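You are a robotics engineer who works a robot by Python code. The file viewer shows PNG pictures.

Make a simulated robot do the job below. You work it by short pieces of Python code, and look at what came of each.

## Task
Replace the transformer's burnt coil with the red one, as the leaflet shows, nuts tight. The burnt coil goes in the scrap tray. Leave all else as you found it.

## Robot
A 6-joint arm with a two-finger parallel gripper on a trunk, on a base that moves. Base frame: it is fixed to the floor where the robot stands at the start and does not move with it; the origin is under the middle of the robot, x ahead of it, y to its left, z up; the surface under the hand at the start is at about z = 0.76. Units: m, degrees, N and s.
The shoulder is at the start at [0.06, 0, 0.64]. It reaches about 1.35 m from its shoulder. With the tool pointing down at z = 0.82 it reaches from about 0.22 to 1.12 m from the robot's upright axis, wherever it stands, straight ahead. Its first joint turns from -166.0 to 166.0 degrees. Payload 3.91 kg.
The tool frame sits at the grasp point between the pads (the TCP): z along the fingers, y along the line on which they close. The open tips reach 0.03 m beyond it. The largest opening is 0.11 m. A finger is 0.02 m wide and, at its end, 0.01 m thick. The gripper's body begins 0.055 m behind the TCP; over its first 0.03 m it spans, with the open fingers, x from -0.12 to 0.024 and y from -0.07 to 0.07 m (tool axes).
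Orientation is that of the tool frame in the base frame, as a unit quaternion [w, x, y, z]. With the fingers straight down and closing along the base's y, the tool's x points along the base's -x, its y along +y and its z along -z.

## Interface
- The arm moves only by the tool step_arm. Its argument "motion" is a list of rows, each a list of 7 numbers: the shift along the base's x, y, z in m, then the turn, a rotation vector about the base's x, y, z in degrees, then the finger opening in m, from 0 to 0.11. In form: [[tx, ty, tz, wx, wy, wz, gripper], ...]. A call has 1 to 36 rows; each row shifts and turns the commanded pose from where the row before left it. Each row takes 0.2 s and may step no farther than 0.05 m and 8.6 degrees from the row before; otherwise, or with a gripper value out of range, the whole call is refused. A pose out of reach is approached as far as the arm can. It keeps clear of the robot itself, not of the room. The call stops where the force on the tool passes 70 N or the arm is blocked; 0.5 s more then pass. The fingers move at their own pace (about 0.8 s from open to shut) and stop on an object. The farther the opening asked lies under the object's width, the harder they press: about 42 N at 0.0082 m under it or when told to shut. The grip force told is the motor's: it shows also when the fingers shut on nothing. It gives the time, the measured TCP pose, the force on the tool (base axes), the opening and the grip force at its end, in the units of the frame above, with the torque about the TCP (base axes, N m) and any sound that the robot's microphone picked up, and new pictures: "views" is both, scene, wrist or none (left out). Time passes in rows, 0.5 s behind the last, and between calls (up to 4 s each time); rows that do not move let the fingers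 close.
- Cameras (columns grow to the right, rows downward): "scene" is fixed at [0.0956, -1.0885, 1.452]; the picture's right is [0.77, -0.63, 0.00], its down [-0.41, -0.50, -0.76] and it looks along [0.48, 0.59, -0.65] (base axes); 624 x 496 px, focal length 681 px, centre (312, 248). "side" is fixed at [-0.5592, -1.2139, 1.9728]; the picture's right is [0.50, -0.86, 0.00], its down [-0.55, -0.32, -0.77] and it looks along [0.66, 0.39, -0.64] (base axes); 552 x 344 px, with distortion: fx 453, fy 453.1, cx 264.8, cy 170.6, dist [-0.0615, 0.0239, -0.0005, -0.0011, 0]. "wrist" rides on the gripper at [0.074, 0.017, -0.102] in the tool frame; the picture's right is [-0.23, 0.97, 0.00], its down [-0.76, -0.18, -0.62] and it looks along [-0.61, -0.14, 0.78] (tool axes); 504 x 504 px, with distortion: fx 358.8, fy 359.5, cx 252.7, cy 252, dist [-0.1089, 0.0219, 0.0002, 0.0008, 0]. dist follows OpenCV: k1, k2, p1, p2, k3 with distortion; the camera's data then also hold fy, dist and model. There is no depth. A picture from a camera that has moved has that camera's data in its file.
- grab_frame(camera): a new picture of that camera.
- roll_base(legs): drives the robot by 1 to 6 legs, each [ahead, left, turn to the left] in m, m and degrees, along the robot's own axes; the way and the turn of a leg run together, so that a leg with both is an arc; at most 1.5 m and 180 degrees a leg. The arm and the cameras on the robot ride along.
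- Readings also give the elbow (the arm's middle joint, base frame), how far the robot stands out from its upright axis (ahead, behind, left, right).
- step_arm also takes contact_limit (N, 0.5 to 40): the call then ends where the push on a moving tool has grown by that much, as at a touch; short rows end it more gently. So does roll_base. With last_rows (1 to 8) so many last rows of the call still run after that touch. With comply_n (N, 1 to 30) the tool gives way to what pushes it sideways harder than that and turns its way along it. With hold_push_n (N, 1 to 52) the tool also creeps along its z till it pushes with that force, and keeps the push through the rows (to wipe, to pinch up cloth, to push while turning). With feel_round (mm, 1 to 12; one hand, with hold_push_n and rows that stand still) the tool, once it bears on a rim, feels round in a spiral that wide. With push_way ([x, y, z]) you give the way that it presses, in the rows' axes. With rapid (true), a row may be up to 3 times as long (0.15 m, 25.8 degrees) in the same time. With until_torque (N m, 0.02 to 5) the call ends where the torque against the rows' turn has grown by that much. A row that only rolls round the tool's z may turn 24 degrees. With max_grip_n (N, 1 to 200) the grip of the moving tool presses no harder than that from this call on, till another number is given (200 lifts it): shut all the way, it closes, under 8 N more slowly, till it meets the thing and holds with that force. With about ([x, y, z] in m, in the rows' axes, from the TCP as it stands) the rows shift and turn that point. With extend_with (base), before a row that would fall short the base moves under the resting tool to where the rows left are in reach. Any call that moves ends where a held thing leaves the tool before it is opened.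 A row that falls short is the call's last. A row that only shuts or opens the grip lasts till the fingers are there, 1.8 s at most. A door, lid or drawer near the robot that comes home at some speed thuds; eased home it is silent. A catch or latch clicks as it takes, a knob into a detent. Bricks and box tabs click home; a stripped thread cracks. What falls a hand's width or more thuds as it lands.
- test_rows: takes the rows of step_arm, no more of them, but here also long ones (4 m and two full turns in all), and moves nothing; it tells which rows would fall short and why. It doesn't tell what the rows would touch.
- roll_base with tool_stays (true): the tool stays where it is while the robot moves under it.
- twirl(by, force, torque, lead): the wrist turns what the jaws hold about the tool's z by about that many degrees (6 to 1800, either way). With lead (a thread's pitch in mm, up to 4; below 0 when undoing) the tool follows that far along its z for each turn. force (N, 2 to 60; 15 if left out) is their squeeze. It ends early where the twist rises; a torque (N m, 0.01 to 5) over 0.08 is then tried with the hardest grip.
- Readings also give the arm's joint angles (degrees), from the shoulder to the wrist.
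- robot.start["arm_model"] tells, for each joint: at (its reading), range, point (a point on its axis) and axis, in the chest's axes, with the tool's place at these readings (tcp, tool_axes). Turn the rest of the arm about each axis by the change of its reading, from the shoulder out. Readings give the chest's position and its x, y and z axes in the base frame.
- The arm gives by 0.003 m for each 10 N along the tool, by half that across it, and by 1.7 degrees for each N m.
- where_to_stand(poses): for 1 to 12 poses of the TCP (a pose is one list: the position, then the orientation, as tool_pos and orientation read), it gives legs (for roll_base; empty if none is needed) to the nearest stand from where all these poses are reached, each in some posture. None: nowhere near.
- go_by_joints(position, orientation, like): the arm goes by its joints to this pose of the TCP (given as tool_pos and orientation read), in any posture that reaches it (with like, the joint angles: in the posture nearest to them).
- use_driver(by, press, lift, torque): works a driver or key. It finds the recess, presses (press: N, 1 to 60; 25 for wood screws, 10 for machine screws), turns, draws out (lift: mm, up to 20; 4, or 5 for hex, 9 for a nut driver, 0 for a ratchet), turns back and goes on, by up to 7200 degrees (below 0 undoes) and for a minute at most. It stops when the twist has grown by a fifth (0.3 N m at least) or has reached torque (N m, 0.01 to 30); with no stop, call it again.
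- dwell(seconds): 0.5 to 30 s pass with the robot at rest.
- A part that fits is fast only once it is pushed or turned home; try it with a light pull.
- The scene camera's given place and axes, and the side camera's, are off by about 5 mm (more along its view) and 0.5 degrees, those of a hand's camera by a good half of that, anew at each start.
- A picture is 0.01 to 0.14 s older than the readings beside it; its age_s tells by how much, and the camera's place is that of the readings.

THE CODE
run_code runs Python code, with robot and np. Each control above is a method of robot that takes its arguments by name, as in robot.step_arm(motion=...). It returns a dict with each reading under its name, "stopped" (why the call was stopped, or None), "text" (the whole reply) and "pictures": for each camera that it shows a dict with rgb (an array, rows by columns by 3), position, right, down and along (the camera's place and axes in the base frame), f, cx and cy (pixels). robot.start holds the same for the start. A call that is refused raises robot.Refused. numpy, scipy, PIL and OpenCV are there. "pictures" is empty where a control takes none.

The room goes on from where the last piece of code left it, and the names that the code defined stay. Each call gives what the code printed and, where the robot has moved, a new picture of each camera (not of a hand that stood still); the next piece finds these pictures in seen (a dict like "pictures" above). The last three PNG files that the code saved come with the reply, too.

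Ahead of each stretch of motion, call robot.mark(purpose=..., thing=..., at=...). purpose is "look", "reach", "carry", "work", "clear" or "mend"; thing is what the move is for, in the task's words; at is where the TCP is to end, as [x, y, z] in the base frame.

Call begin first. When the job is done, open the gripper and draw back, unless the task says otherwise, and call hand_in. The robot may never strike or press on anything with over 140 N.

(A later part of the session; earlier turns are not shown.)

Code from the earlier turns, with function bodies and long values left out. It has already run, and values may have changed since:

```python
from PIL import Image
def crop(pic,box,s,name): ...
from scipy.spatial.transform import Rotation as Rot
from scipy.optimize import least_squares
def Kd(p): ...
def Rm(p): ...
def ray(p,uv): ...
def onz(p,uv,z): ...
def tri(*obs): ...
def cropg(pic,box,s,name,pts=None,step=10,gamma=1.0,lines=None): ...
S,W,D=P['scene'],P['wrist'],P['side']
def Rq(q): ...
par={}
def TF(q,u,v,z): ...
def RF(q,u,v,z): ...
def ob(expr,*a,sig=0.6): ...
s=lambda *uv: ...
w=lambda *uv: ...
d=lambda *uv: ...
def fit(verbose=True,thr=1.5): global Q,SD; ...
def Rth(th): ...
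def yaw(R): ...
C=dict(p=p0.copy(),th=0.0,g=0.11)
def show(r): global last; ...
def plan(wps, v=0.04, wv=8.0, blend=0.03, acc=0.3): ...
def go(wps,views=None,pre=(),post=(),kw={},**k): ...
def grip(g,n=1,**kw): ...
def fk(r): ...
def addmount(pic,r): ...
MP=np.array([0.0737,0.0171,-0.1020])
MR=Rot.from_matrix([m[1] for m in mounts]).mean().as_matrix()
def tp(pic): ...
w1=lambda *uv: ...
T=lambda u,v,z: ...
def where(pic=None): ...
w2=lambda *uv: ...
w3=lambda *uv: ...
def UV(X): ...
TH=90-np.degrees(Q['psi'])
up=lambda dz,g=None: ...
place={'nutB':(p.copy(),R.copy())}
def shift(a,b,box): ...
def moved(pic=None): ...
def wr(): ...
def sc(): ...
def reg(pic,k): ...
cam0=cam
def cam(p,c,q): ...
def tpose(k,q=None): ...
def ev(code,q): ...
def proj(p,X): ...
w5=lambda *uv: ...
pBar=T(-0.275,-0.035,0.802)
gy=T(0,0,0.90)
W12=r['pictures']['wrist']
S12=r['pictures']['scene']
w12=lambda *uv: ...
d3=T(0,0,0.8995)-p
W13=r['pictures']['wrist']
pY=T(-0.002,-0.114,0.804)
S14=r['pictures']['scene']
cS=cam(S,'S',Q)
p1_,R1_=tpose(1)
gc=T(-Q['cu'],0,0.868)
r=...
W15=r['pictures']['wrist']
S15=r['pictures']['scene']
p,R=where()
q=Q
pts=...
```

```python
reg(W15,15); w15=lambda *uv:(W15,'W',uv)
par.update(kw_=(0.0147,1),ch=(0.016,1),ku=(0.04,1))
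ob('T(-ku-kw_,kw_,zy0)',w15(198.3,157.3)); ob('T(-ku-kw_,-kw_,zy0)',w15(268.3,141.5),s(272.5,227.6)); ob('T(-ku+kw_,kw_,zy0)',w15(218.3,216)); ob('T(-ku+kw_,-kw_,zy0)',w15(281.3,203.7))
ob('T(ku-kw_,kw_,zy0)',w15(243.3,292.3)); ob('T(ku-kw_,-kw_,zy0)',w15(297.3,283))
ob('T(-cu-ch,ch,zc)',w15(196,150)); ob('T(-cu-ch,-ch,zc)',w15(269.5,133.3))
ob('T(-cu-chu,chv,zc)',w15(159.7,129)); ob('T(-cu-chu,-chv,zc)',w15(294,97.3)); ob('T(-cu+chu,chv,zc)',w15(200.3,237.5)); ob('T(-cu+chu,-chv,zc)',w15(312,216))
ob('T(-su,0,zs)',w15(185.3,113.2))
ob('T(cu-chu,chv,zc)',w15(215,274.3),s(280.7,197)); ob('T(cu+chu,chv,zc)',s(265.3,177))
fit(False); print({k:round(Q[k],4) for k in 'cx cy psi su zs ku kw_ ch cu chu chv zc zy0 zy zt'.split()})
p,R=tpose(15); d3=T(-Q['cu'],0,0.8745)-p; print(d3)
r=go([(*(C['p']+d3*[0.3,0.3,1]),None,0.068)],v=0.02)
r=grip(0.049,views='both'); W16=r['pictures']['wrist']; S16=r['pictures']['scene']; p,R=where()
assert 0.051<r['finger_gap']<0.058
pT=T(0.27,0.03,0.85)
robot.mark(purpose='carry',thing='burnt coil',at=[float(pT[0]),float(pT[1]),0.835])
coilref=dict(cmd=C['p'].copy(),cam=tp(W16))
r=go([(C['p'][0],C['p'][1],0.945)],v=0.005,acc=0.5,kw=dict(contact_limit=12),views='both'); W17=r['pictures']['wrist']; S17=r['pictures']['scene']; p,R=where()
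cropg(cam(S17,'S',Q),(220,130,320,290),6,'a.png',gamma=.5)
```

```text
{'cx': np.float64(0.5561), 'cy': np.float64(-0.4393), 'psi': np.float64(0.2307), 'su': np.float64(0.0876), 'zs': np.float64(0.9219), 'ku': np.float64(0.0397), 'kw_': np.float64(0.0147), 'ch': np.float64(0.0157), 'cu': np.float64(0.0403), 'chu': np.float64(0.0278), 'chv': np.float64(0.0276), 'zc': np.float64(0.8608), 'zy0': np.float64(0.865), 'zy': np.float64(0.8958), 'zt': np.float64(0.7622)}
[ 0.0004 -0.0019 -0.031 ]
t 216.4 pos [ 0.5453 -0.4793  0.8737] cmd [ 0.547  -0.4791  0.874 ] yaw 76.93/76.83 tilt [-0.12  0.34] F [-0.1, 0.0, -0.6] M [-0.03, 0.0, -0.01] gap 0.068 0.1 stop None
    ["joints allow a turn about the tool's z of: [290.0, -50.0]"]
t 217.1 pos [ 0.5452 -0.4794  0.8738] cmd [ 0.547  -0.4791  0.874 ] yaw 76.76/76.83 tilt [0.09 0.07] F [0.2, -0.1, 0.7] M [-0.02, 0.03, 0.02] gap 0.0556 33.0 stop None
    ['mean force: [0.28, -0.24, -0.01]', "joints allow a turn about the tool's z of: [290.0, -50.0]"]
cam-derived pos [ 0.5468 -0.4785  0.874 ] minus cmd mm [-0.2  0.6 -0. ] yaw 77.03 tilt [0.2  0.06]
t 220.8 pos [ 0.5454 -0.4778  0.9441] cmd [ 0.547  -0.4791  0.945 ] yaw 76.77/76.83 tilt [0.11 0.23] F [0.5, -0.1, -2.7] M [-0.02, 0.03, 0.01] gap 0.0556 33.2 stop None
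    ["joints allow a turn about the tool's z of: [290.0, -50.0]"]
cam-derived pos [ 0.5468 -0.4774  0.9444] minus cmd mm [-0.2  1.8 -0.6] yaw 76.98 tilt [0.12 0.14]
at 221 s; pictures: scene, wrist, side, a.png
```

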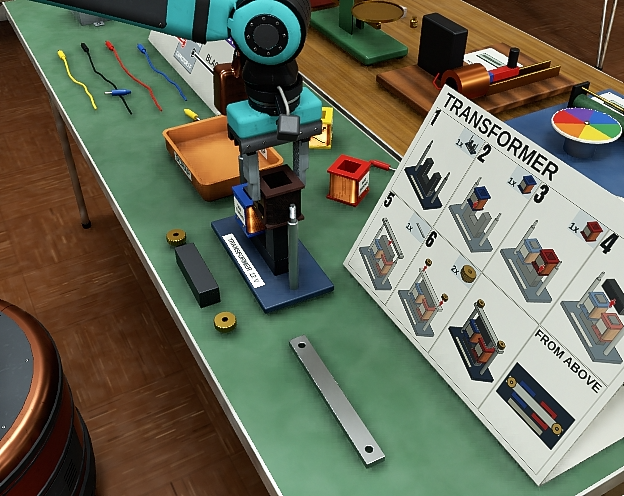

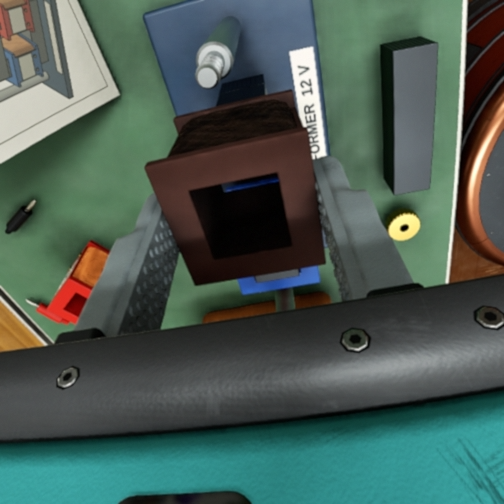

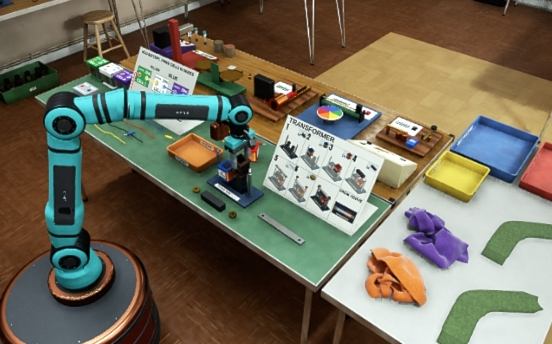

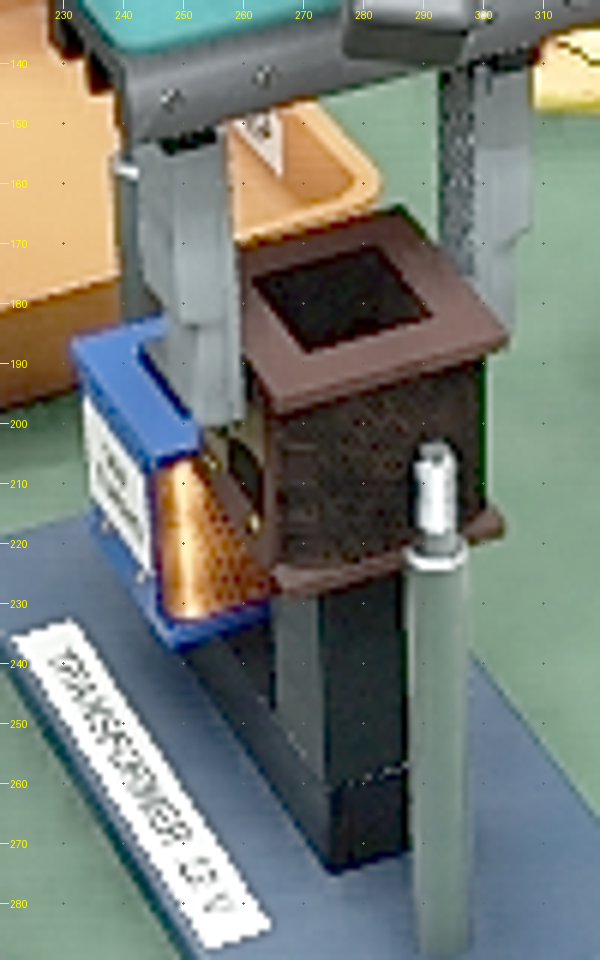

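```python
pT=T(0.27,0.03,0.847)
r=go([(*T(-0.03,0.002,1.025),),(pT[0],pT[1],1.02),(*pT,)],blend=[0.04,0.08],v=0.045)
assert not r['stopped']
r=go([(pT[0],pT[1],0.827)],v=0.002,acc=1,kw=dict(contact_limit=4),views='wrist'); p,R=where()
assert r['stopped'] and p[2]<0.84
C['p']=np.array([pT[0],pT[1],p[2]])
robot.mark(purpose='clear',thing='burnt coil',at=[float(pT[0]),float(pT[1]),0.88])
r=grip(0.076,views='wrist'); WT=r['pictures']['wrist']
thR=-np.degrees(Q['rpsi'])-90; print(thR)
robot.mark(purpose='reach',thing='red coil',at=[float(Q['rx']),float(Q['ry']),0.83])
r=go([(pT[0],pT[1],0.865),(pT[0],pT[1],0.915,TH-5),(Q['rx'],Q['ry'],0.915,thR+3),(Q['rx'],Q['ry'],0.866,thR)],blend=[0.004,0.025,0.024],views='both')
W18=r['pictures']['wrist']; S18=r['pictures']['scene']; p,R=where()
q=Q; zr=q['zt']+q['zc']-q['zcb']
pts=[RF(q,a*q['chu'],b*q['chv'],zr) for a in (1,-1) for b in (1,-1)]+[RF(q,a*q['ch'],b*q['ch'],zr) for a in (1,-1) for b in (1,-1)]+[p+R[:,2]*(p[2]-zr)]
cropg(cam(W18,'W',Q),(140,50,350,260),5,'b.png',pts=pts,gamma=.8)
Image.fromarray(WT['rgb']).save('a.png')
print(proj(cam(W18,'W',Q),pts))
```

```text
t 224.0 pos [ 0.6455 -0.1832  0.8456] cmd [ 0.647  -0.1834  0.847 ] yaw 76.76/76.83 tilt [0.09 0.07] F [-0.6, 0.1, -1.7] M [0.0, 0.02, -0.01] gap 0.0556 33.4 stop None
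    ["joints allow a turn about the tool's z of: [260.0, -70.0]"]
STOPPED; was to go to [ 0.647  -0.1834  0.827 ]
t 226.3 pos [ 0.6456 -0.1817  0.8332] cmd [ 0.6456 -0.1817  0.8332] yaw 76.76/76.83 tilt [0.09 0.07] F [0.2, -0.9, -2.3] M [-0.07, 0.0, -0.02] gap 0.0556 33.5 stop stopped in row 9: the force on the tool changed by as much as was asked; the commanded pose now lies on the row's line, as far along as the tool got
    ["joints allow a turn about the tool's z of: [260.0, -70.0]", "stopped in row 9: the force on the tool changed by as much as was asked; the commanded pose now lies on the row's line, as far along as the tool got"]
cam-derived pos [ 0.6454 -0.1812  0.835 ] minus cmd mm [-0.2  0.5  1.8] yaw 77.01 tilt [0.16 0.08]
t 226.8 pos [ 0.6457 -0.1816  0.833 ] cmd [ 0.647  -0.1834  0.835 ] yaw 76.76/76.83 tilt [0.02 0.16] F [-0.3, 0.0, -0.2] M [-0.01, -0.03, 0.01] gap 0.0756 0.1 stop None
    ['mean force: [-0.04, -0.09, -0.66]', "joints allow a turn about the tool's z of: [260.0, -70.0]"]
22.480212590810382
t 229.7 pos [ 0.7608 -0.3868  0.8658] cmd [ 0.762  -0.3884  0.866 ] yaw 22.49/22.48 tilt [-0.25  0.07] F [-0.6, -0.4, 0.7] M [-0.03, 0.03, -0.03] gap 0.0756 0.0 stop None
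    ["joints allow a turn about the tool's z of: [220.0, -120.0]"]
cam-derived pos [ 0.7614 -0.386   0.8665] minus cmd mm [-0.6  2.4  0.5] yaw 22.46 tilt [-0.23  0.03]
[[289.1417  99.638 ]
 [158.0827 131.0918]
 [308.3016 215.4914]
 [199.1055 236.63  ]
 [265.9393 134.8913]
 [194.1586 151.2797]
 [279.5871 198.8882]
 [214.8673 211.9671]
 [244.2033 175.1391]]
at 230 s; pictures: scene, wrist, side, b.png, a.png
```

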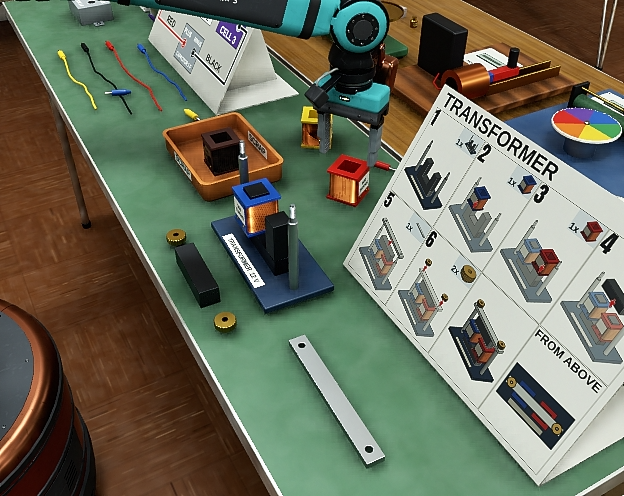

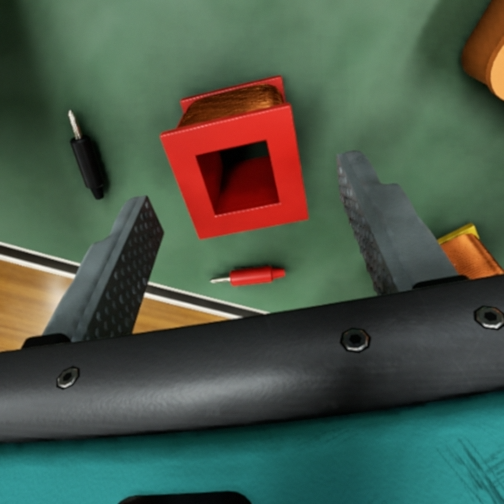

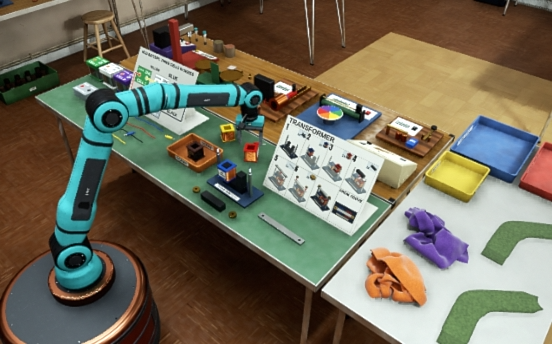

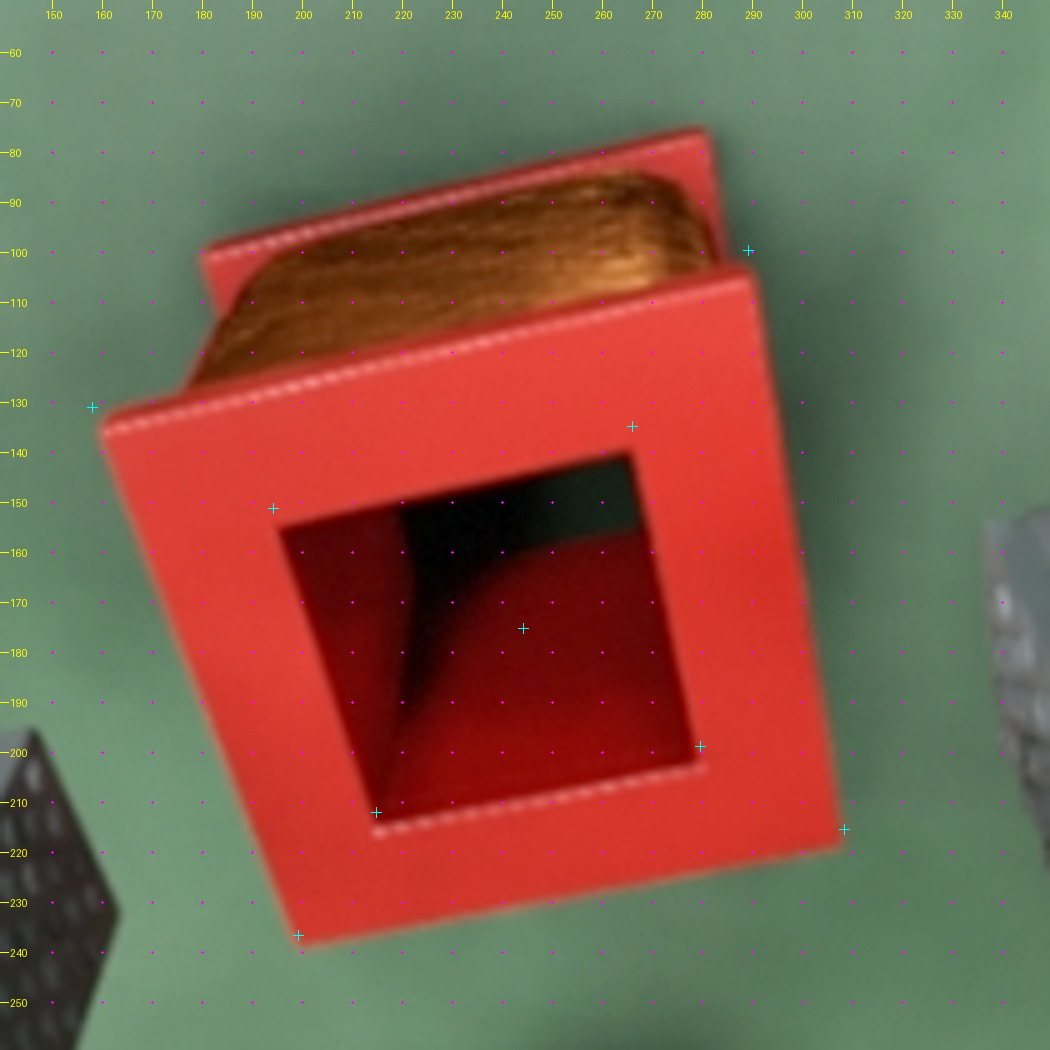

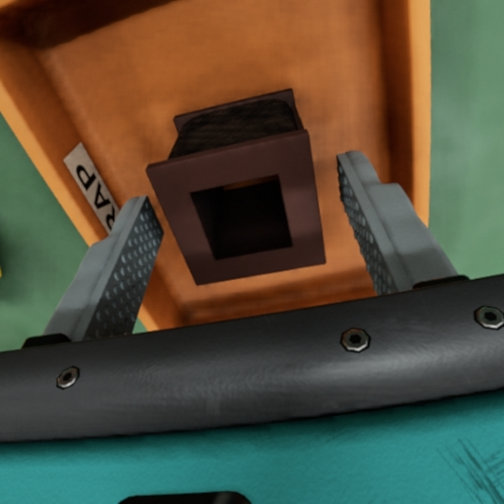

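```python
def toolcam():
    o=dict(W); o['position']=MP.copy(); o['right'],o['down'],o['along']=MR.copy(); return cam0(o,'W',Q)
def pnp(pts,uvs,x0,tilt=False):
    # object points in tool-like axes; gives x,y,z,yaw(deg about tool z) (and tilts) in the tool frame
    tc=toolcam(); pts=np.array(pts,float); uvs=np.array(uvs,float)
    def f(x):
        Rr=Rot.from_rotvec(np.radians([x[4],x[5],x[3]] if tilt else [0,0,x[3]])).as_matrix()
        return (proj(tc,pts@Rr.T+x[:3])-uvs).ravel()
    o=least_squares(f,list(x0)+([0,0] if tilt else []),x_scale=[1e-3]*3+[1]*(3 if tilt else 1))
    print('pnp',o.x,'rms',np.sqrt(np.mean(o.fun**2)).round(2)); return o.x
a,b,h=Q['chu'],Q['chv'],Q['ch']
coilpts=[(a,b,0),(a,-b,0),(-a,b,0),(-a,-b,0),(h,h,0),(h,-h,0),(-h,h,0),(-h,-h,0),(a,b,0.056),(a,-b,0.056)]
x=pnp(coilpts,[(290.3,105.3),(159,136),(308.3,218.7),(198.7,239.7),(266,139.5),(194.7,155.3),(279.5,202.3),(214.7,215.3),(280.7,74.5),(180.5,99)],[0,0,0.048,0])
d3=R@(x[:3]-[0,0,0.012]); print(d3)
r=go([(*(C['p']+d3),C['th']-x[3],0.068)],v=0.02)
r=grip(0.047,views='both'); W19=r['pictures']['wrist']; S19=r['pictures']['scene']; p,R=where()
tc=toolcam(); tc['rgb']=W19['rgb']
cropg(tc,(130,70,350,300),5,'b.png',pts=np.array(coilpts)+[0,0,0.012],gamma=.8)
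cropg(S18,(320,145,380,212),12,'a.png')
```

```text
pnp [-0.0017 -0.0028  0.0478  0.2542] rms 0.38
[ 0.0025 -0.002  -0.0358]
t 230.8 pos [ 0.7628 -0.388   0.8282] cmd [ 0.7645 -0.3903  0.8302] yaw 22.49/22.23 tilt [-0.11 -0.02] F [1.0, 0.6, -0.5] M [0.01, 0.03, 0.0] gap 0.0676 0.1 stop None
    ["joints allow a turn about the tool's z of: [220.0, -120.0]"]
t 231.4 pos [ 0.7628 -0.388   0.8279] cmd [ 0.7645 -0.3903  0.8302] yaw 22.49/22.23 tilt [-0.11 -0.02] F [-0.6, 1.0, 0.8] M [0.0, -0.01, 0.02] gap 0.0554 38.2 stop None
    ['mean force: [-0.21, 0.43, 0.3]', "joints allow a turn about the tool's z of: [220.0, -120.0]"]
cam-derived pos [ 0.7639 -0.3884  0.8288] minus cmd mm [-0.6  2.  -1.3] yaw 22.49 tilt [-0.09 -0.14]
at 231 s; pictures: scene, wrist, side, b.png, a.png
```

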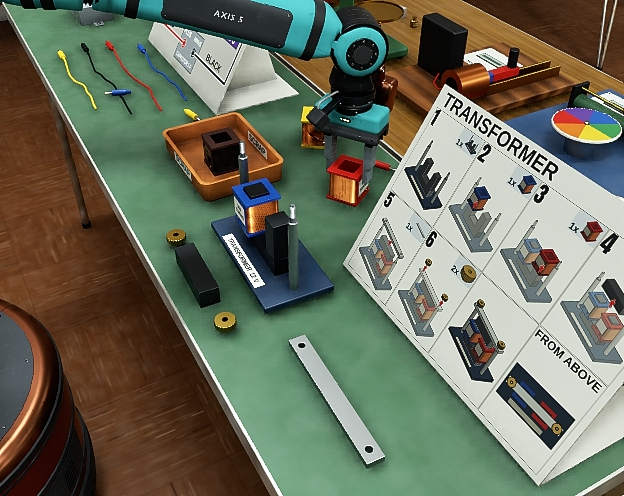

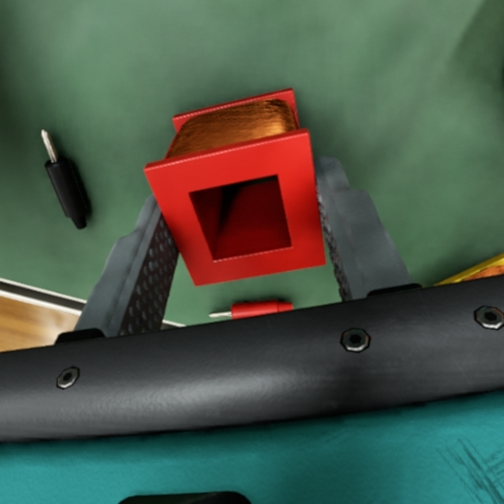

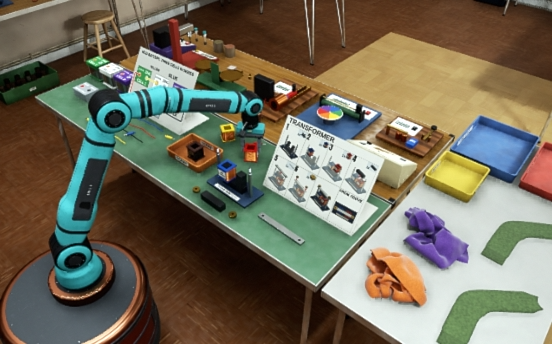

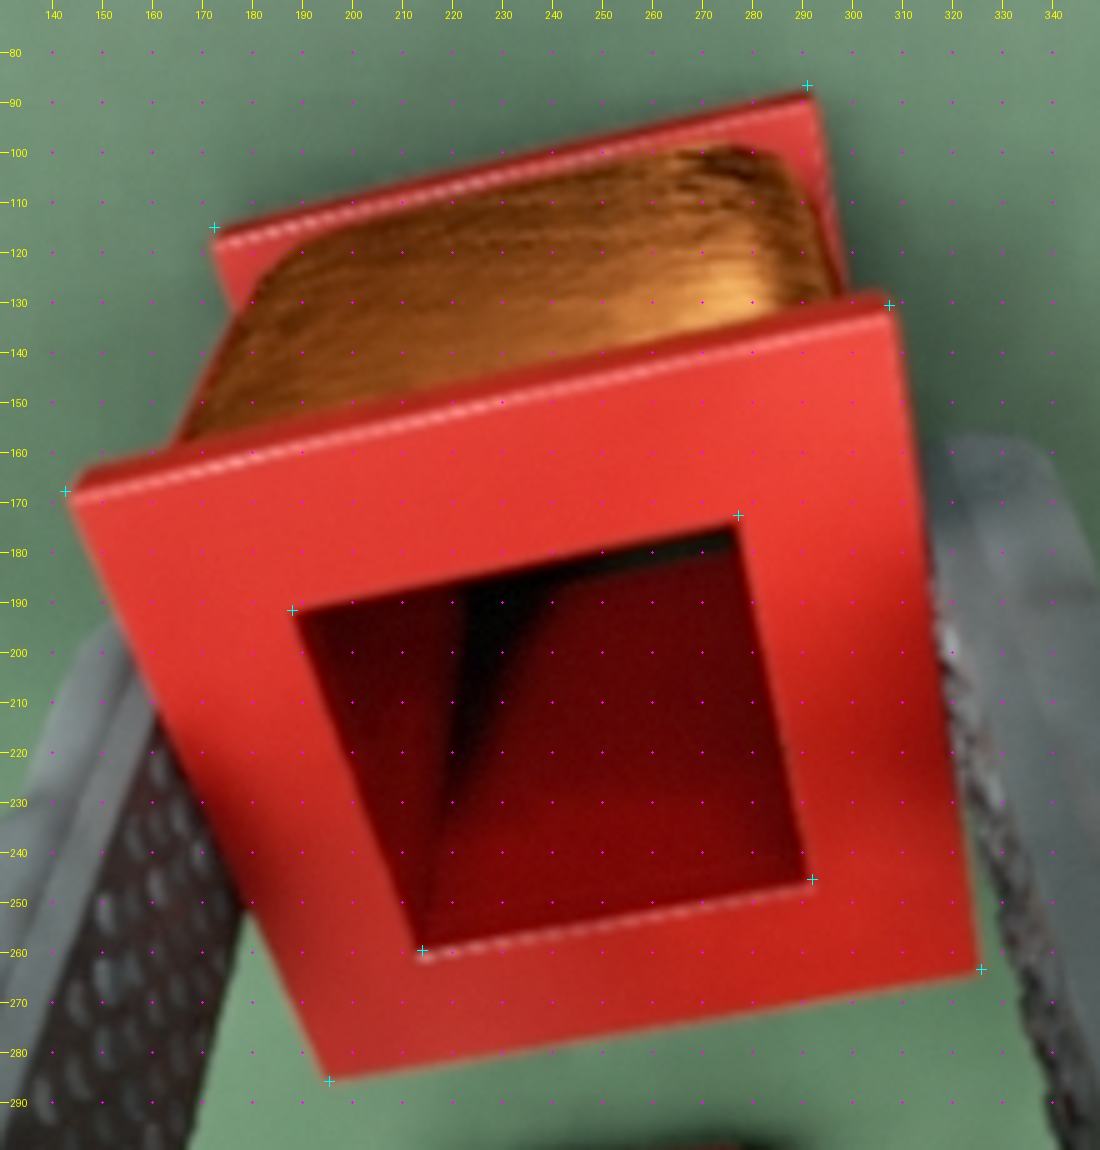

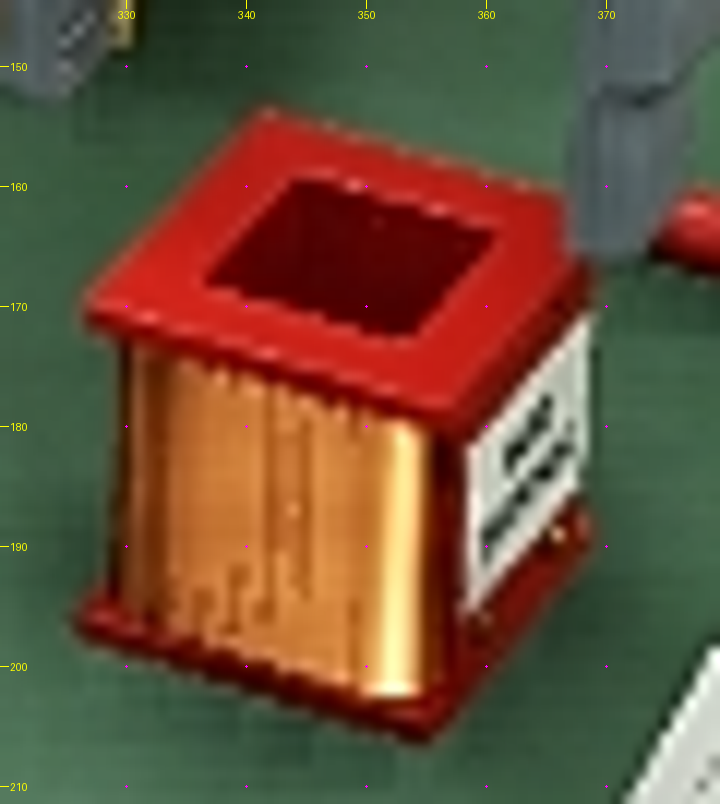

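```python
xin=pnp(coilpts,[(308.7,131.7),(143,169.7),(325.7,264.3),(195,286),(277.3,174),(188.3,192.3),(291.7,246),(213.7,260.7),(292,87.3),(173,115.5)],[0,0,0.012,0],tilt=True)
cS=cam(S,'S',Q); cD=cam(D,'D',Q)
BL=onz(cS,(343.5,265),0.761); BR=onz(cS,(540,485),0.761); e=(BR-BL)/np.linalg.norm(BR-BL)
rr=ray(cS,(445,84)); t=((BL-cS['position'])@e)/(rr@e); TL=cS['position']+t*rr; print('leaf TL',TL,UV(TL))
leaf=np.array([BL+(TL-BL)*i+(BR-BL)*j for i in np.linspace(0,1,30) for j in np.linspace(0,1,40)])
studs=np.array([T(sg*Q['su'],0,z) for sg in (1,-1) for z in np.linspace(0.78,0.922,30)])
def clearance(X,obst,boxes):
    out=[]
    for lo,hi in boxes:
        m=9
        for x_ in X:
            L=(obst-x_[:3])@Rth(x_[3]); m=min(m,np.linalg.norm(np.maximum(0,np.maximum(np.array(lo)-L,L-np.array(hi))),axis=1).min())
        out.append(round(m,4))
    return out
boxes=[((-0.125,-0.07,-0.2),(0.024,0.07,-0.055)),((0,-0.01,-0.14),(0.1,0.04,-0.08)),((-0.028,-0.045,-0.055),(0.028,0.045,0.069))]
leg=T(-Q['ku'],0,0.942); TH2=-90-np.degrees(Q['psi'])
wps=[(C['p'][0],C['p'][1],0.86),(*T(0.09,0.17,0.975),C['th']-15),(*T(-0.025,0.03,0.975),TH2+6),(leg[0],leg[1],0.965,TH2),(*leg,)]
rows,X=plan(wps,blend=[0.015,0.04,0.015,0.01]); print(len(rows),clearance(X,leaf,boxes),clearance(X,studs,boxes))
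assert min(clearance(X,leaf,boxes))>0.035
robot.mark(purpose='carry',thing='red coil',at=[float(leg[0]),float(leg[1]),0.873])
r=go(wps,blend=[0.015,0.04,0.015,0.01],views='both'); W20=r['pictures']['wrist']; S20=r['pictures']['scene']; p,R=where()
q=Q
pts=[T(b*q['su'],0,q['zs']) for b in (1,-1)]+[T(q['cu']+c_*q['chu'],a_*q['chv'],q['zc']) for a_ in(1,-1) for c_ in (1,-1)]+[T(b*q['ku']+c_*q['kw_'],a_*q['kw_'],q['zy0']) for a_ in(1,-1) for b in (1,-1) for c_ in (1,-1)]+[T(b*q['ll'],q[l],q['zb']) for b in (1,-1) for l in ('lv0','lv1')]
cropg(cam(W20,'W',Q),(120,0,350,200),5,'b.png',pts=pts,gamma=.6)
cropg(cam(S20,'S',Q),(220,130,320,290),6,'a.png',gamma=.5)
```

```text
pnp [-0.0003  0.      0.0118  0.1951 -0.1347  0.1796] rms 0.38
leaf TL [ 0.7813 -0.5491  1.0226] [-0.0554  0.2443  1.0226]
21 [np.float64(0.0195), np.float64(0.1046), np.float64(0.069)] [np.float64(0.075), np.float64(0.0888), np.float64(0.0199)]
Traceback (most recent call last):
  File "code29", line 20, in <module>
    assert min(clearance(X,leaf,boxes))>0.035
           ^^^^^^^^^^^^^^^^^^^^^^^^^^^^^^^^^^
AssertionError
at 231 s; pictures: none, as the robot has not moved
```

```python
wps=[(C['p'][0],C['p'][1],0.86),(*T(0.10,0.16,1.0),C['th']-15),(*T(0.04,0.075,1.01),-50),(*T(-0.03,0.012,0.99),TH2+4),(leg[0],leg[1],0.968,TH2),(*leg,)]
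bl_=[0.015,0.04,0.04,0.012,0.01]
rows,X=plan(wps,blend=bl_); print(len(rows),clearance(X,leaf,boxes),clearance(X,studs,boxes))
assert min(clearance(X,leaf,boxes))>0.035 and min(clearance(X,studs,boxes))>0.017
robot.mark(purpose='carry',thing='red coil',at=[float(leg[0]),float(leg[1]),0.873])
r=go(wps,blend=bl_,views='both'); W20=r['pictures']['wrist']; S20=r['pictures']['scene']; p,R=where()
q=Q
pts=[T(b*q['su'],0,q['zs']) for b in (1,-1)]+[T(q['cu']+c_*q['chu'],a_*q['chv'],q['zc']) for a_ in(1,-1) for c_ in (1,-1)]+[T(b*q['ku']+c_*q['kw_'],a_*q['kw_'],q['zy0']) for a_ in(1,-1) for b in (1,-1) for c_ in (1,-1)]+[T(b*q['ll'],q[l],q['zb']) for b in (1,-1) for l in ('lv0','lv1')]
cropg(cam(W20,'W',Q),(120,0,350,200),5,'b.png',pts=pts,gamma=.6)
cropg(cam(S20,'S',Q),(220,130,320,290),6,'a.png',gamma=.5)
```

```text
21 [np.float64(0.0533), np.float64(0.1046), np.float64(0.0936)] [np.float64(0.075), np.float64(0.0888), np.float64(0.0199)]
t 236.2 pos [ 0.5458 -0.4747  0.9401] cmd [ 0.547 -0.478  0.942] yaw -103.07/-103.22 tilt [-0.25 -0.05] F [-0.1, -0.4, -2.4] M [0.02, 0.01, -0.03] gap 0.0554 37.5 stop None
    ["joints allow a turn about the tool's z of: [110.0, -230.0]"]
cam-derived pos [ 0.5461 -0.4758  0.9391] minus cmd mm [-0.9  2.2 -2.9] yaw -103.07 tilt [-0.36 -0.04]
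at 236 s; pictures: scene, wrist, side, b.png, a.png
```

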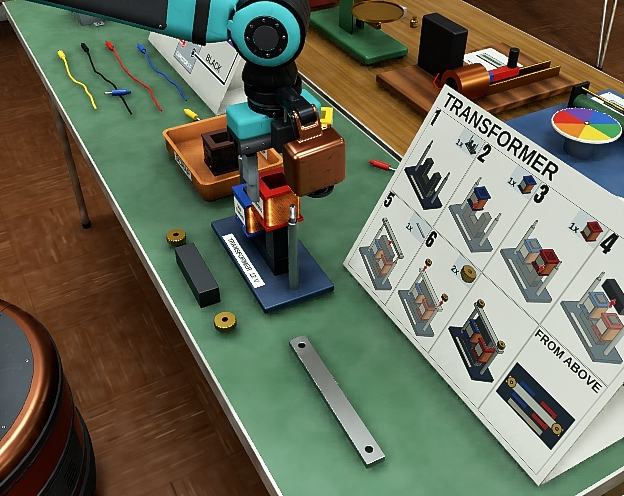

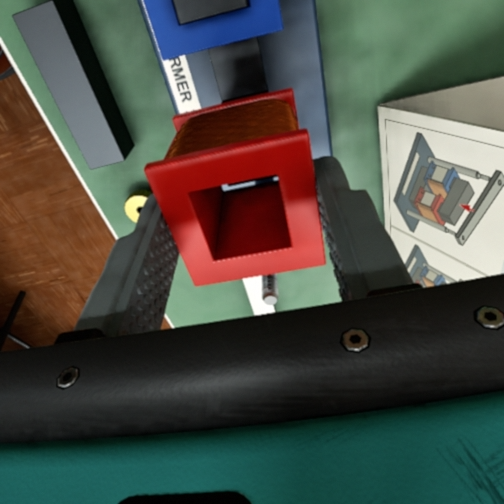

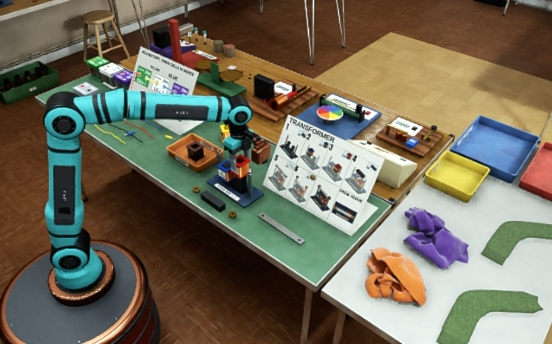

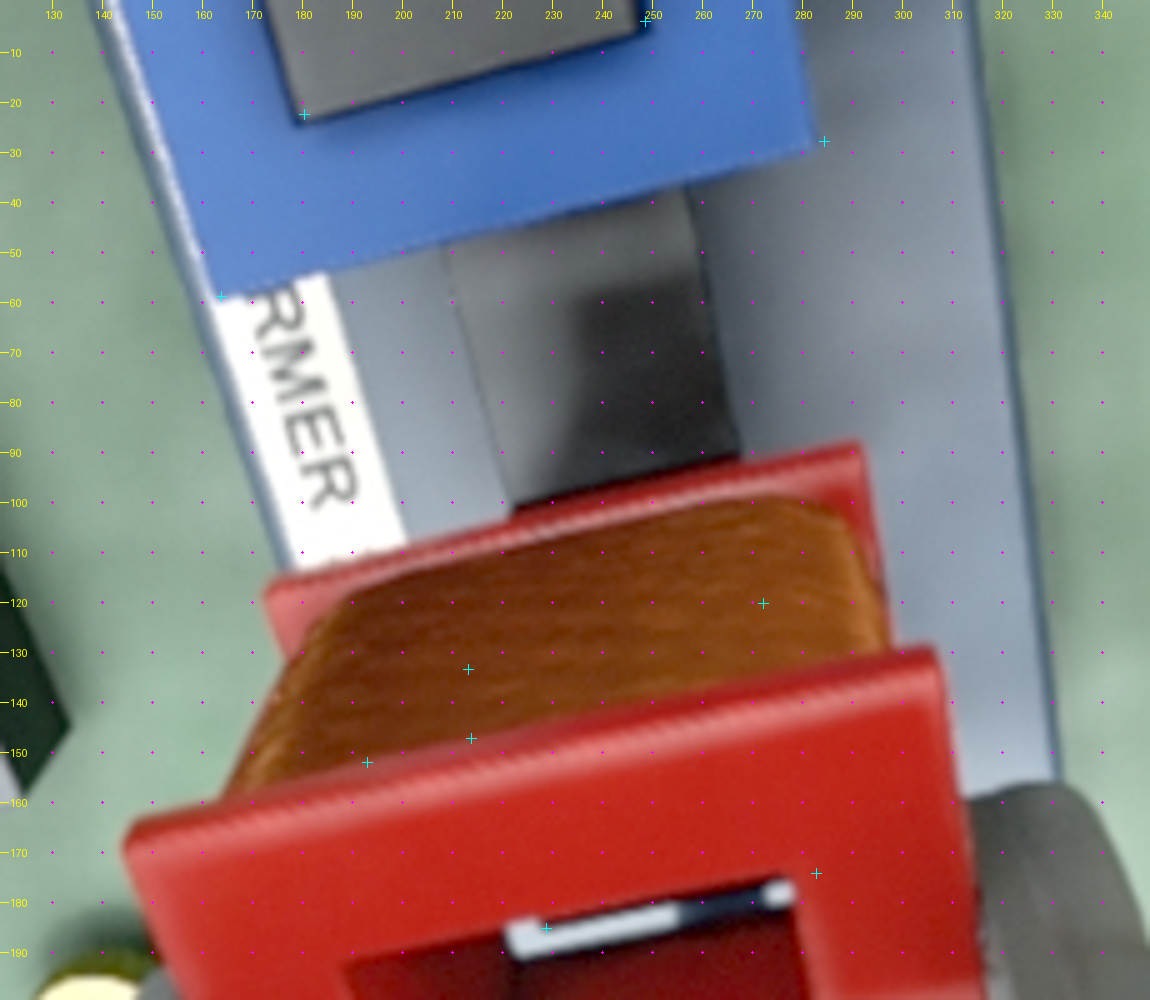

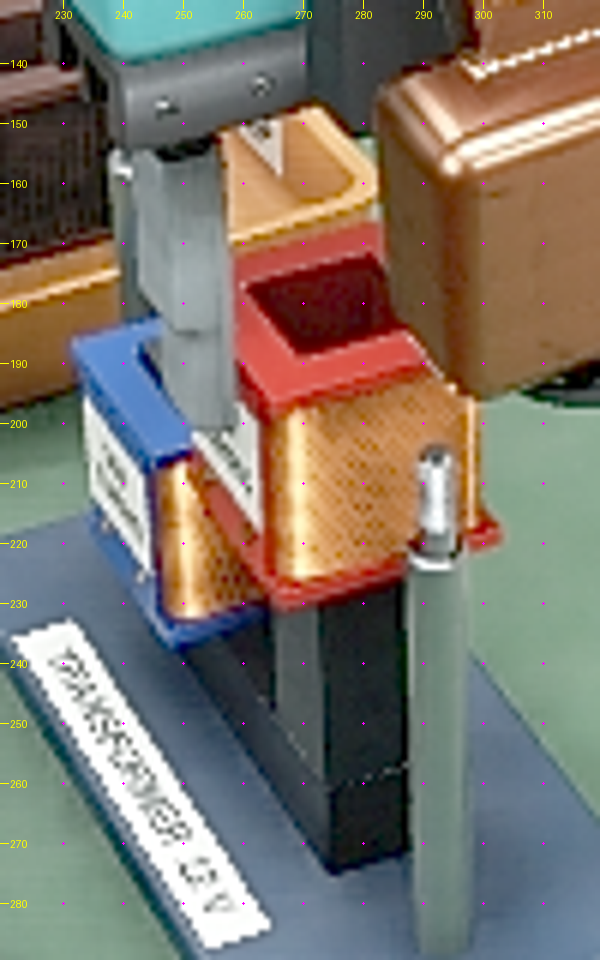

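```python
cropg(cam(W20,'W',Q),(210,165,300,320),7,'b.png',pts=pts,gamma=.6)
reg(W20,20); w20=lambda *uv:(W20,'W',uv)
ob('T(ku-kw_,-kw_,zy0)',w20(179.5,23.7)); ob('T(ku-kw_,kw_,zy0)',w20(247,6)); ob('T(cu-chu,-chv,zc)',w20(162.3,59.7)); ob('T(cu-chu,chv,zc)',w20(283,29)); ob('T(-ku+kw_,-kw_,zcb)',w20(221.7,101),sig=1)
fit(False)
p,R=tpose(20); print(UV(p),UV(p+R@np.array([xin[0],xin[1],0.068])),-Q['ku'],yaw(R),-90-np.degrees(Q['psi']))
cS=cam(S20,'S',Q)
cp=[p+R@(np.array([i*a,j*b_,z])+xin[:3]) for i in (1,-1) for j in (1,-1) for z in (0,0.056) for a,b_ in [(Q['chu'],Q['chv'])]]
cropg(cS,(250,160,310,280),9,'a.png',gamma=.5,pts=cp+[T(-Q['ku']+i*Q['kw_'],j*Q['kw_'],Q['zcb']) for i in (1,-1) for j in (1,-1)])
print(proj(cam(W20,'W',Q),T(-Q['su'],0,Q['zs'])))
```

```text
[-0.0374 -0.0007  0.9391] [-0.0379 -0.0011  0.8711] -0.03964859781433736 -103.06480757941993 -103.24605884090614
[[270.3556 302.0214]]
at 236 s; pictures: b.png, a.png
```

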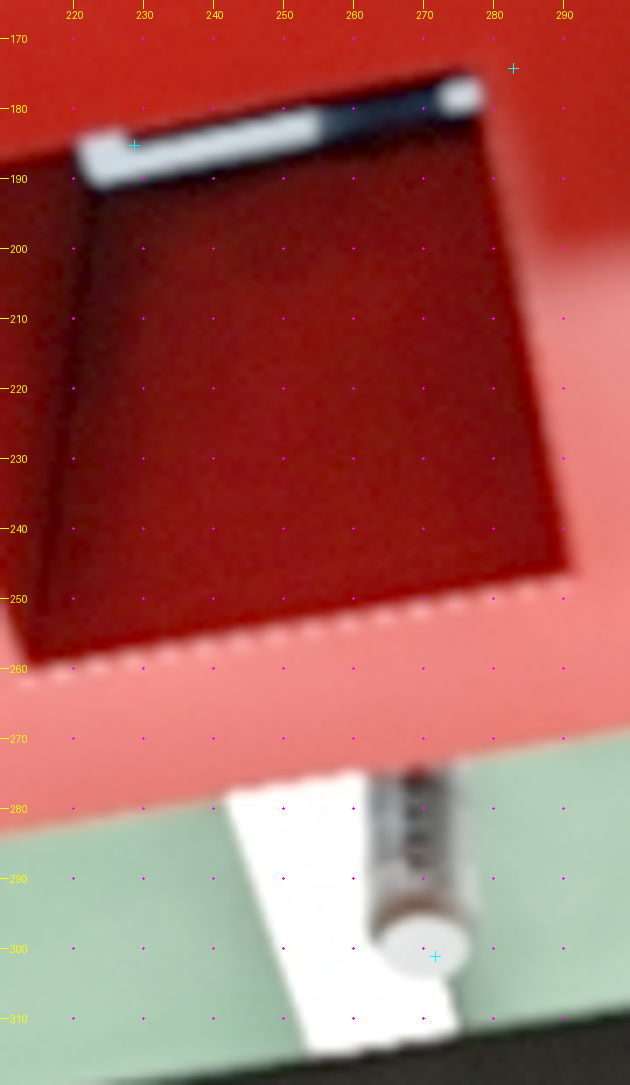

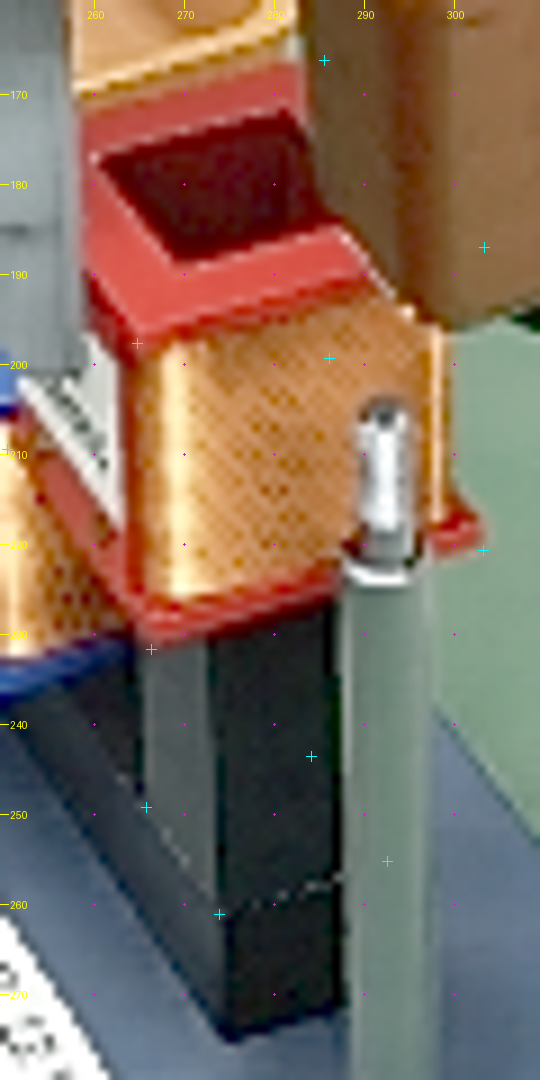

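```python
ob('T(-su,0,zs)',w20(270,299.8)); ob('T(-ku-kw_,-kw_,zy0)',w20(227.5,185.8))
fit(False)
p,R=tpose(20); cb=p+R@np.array([xin[0],xin[1],0.068]); print(UV(cb))
d3=T(-Q['ku'],0,0)-cb; d3[2]=-0.002; print(d3)
a1=C['p']+d3
r=go([(*a1,C['th']-0.1),(a1[0],a1[1],a1[2]-0.016)],v=0.002,acc=1,blend=0.001,kw=dict(contact_limit=4),views='both'); W21=r['pictures']['wrist']; S21=r['pictures']['scene']; p,R=where(); print(UV(p))
cropg(cam(W21,'W',Q),(120,0,350,220),5,'b.png',pts=pts,gamma=.6)
```

```text
[-0.0379 -0.001   0.8718]
[ 0.0006 -0.002  -0.002 ]
t 238.6 pos [ 0.5464 -0.4785  0.9234] cmd [ 0.5476 -0.48    0.924 ] yaw -102.91/-103.32 tilt [-0.25 -0.05] F [0.5, 0.3, -2.6] M [0.0, 0.03, 0.0] gap 0.0554 38.1 stop None
    ["joints allow a turn about the tool's z of: [110.0, -230.0]"]
cam-derived pos [ 0.5467 -0.4781  0.9235] minus cmd mm [-1.   1.8 -0.5] yaw -103.02 tilt [-0.38 -0.1 ]
[-0.0398 -0.0002  0.9235]
at 239 s; pictures: scene, wrist, side, b.png
```

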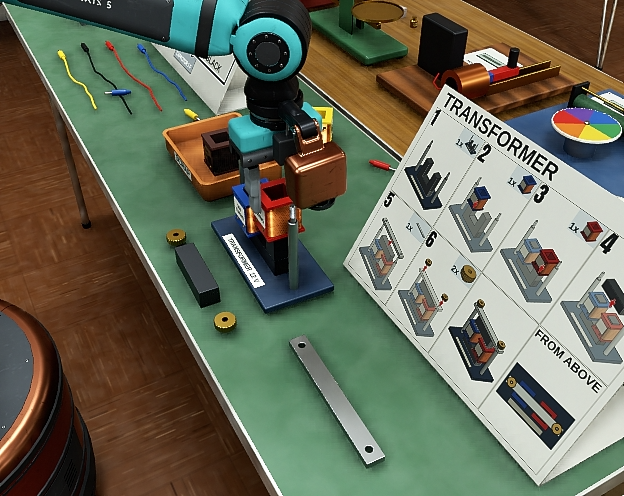

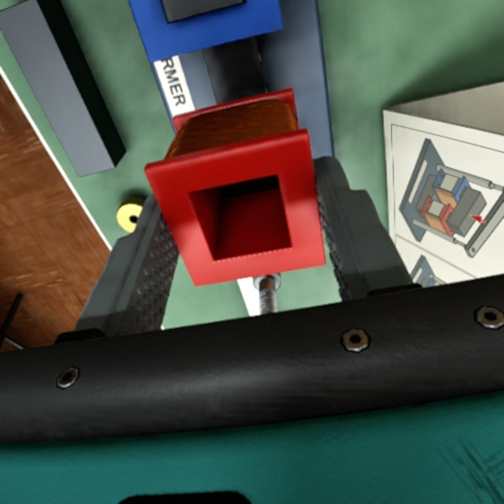

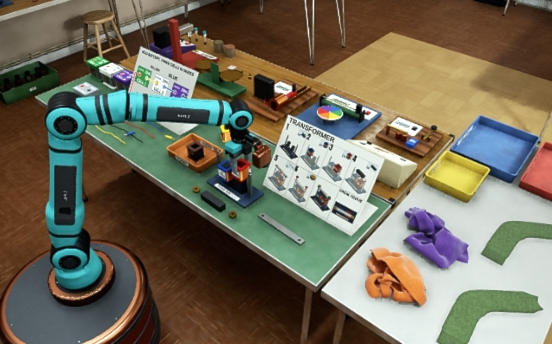

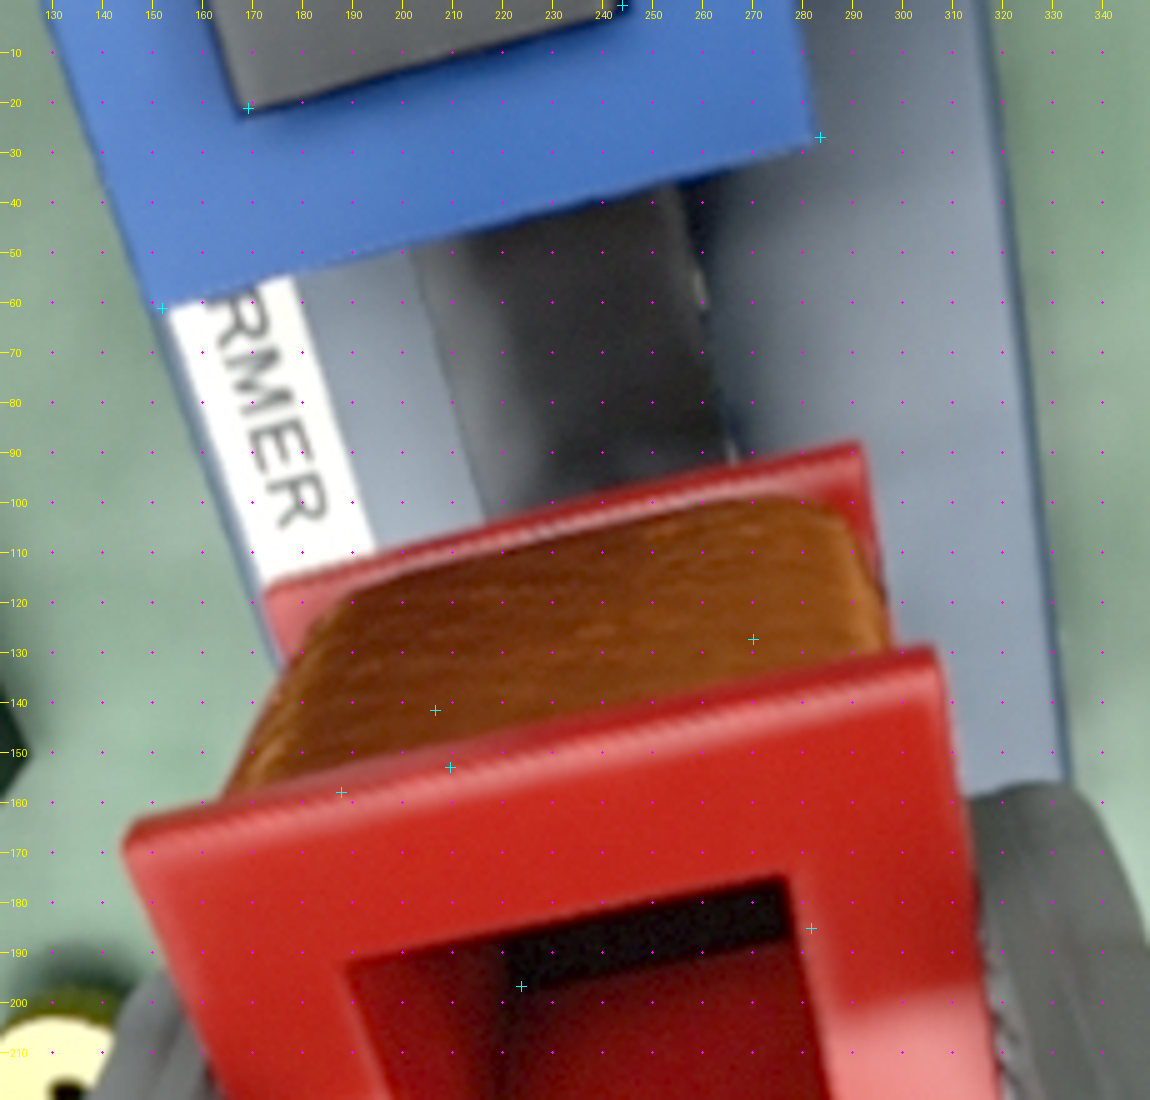

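```python
r=go([(C['p'][0],C['p'][1],0.868)],v=0.005,acc=0.34,kw=dict(contact_limit=6),views='both'); W22=r['pictures']['wrist']; S22=r['pictures']['scene']; p,R=where(); print(UV(p))
cropg(cam(S22,'S',Q),(220,170,320,290),8,'a.png',gamma=.6,pts=[T(-Q['cu']+i*Q['chu'],j*Q['chv'],z) for i in (1,-1) for j in (1,-1) for z in (Q['zc'],Q['zcb'])])
```

```text
STOPPED; was to go to [ 0.5476 -0.48    0.868 ]
t 241.9 pos [ 0.5472 -0.4787  0.8722] cmd [ 0.5472 -0.4787  0.8722] yaw -102.91/-103.32 tilt [-0.25 -0.05] F [-0.2, 0.2, -0.4] M [0.0, -0.06, 0.01] gap 0.0554 37.8 stop stopped in row 14: the force on the tool changed by as much as was asked; the commanded pose now lies on the row's line, as far along as the tool got
    ["joints allow a turn about the tool's z of: [110.0, -230.0]", "stopped in row 14: the force on the tool changed by as much as was asked; the commanded pose now lies on the row's line, as far along as the tool got"]
cam-derived pos [ 0.5463 -0.4777  0.8742] minus cmd mm [-0.9  1.   2. ] yaw -103.01 tilt [-0.3   0.03]
[-0.0395 -0.0006  0.8742]
at 242 s; pictures: scene, wrist, side, a.png
```

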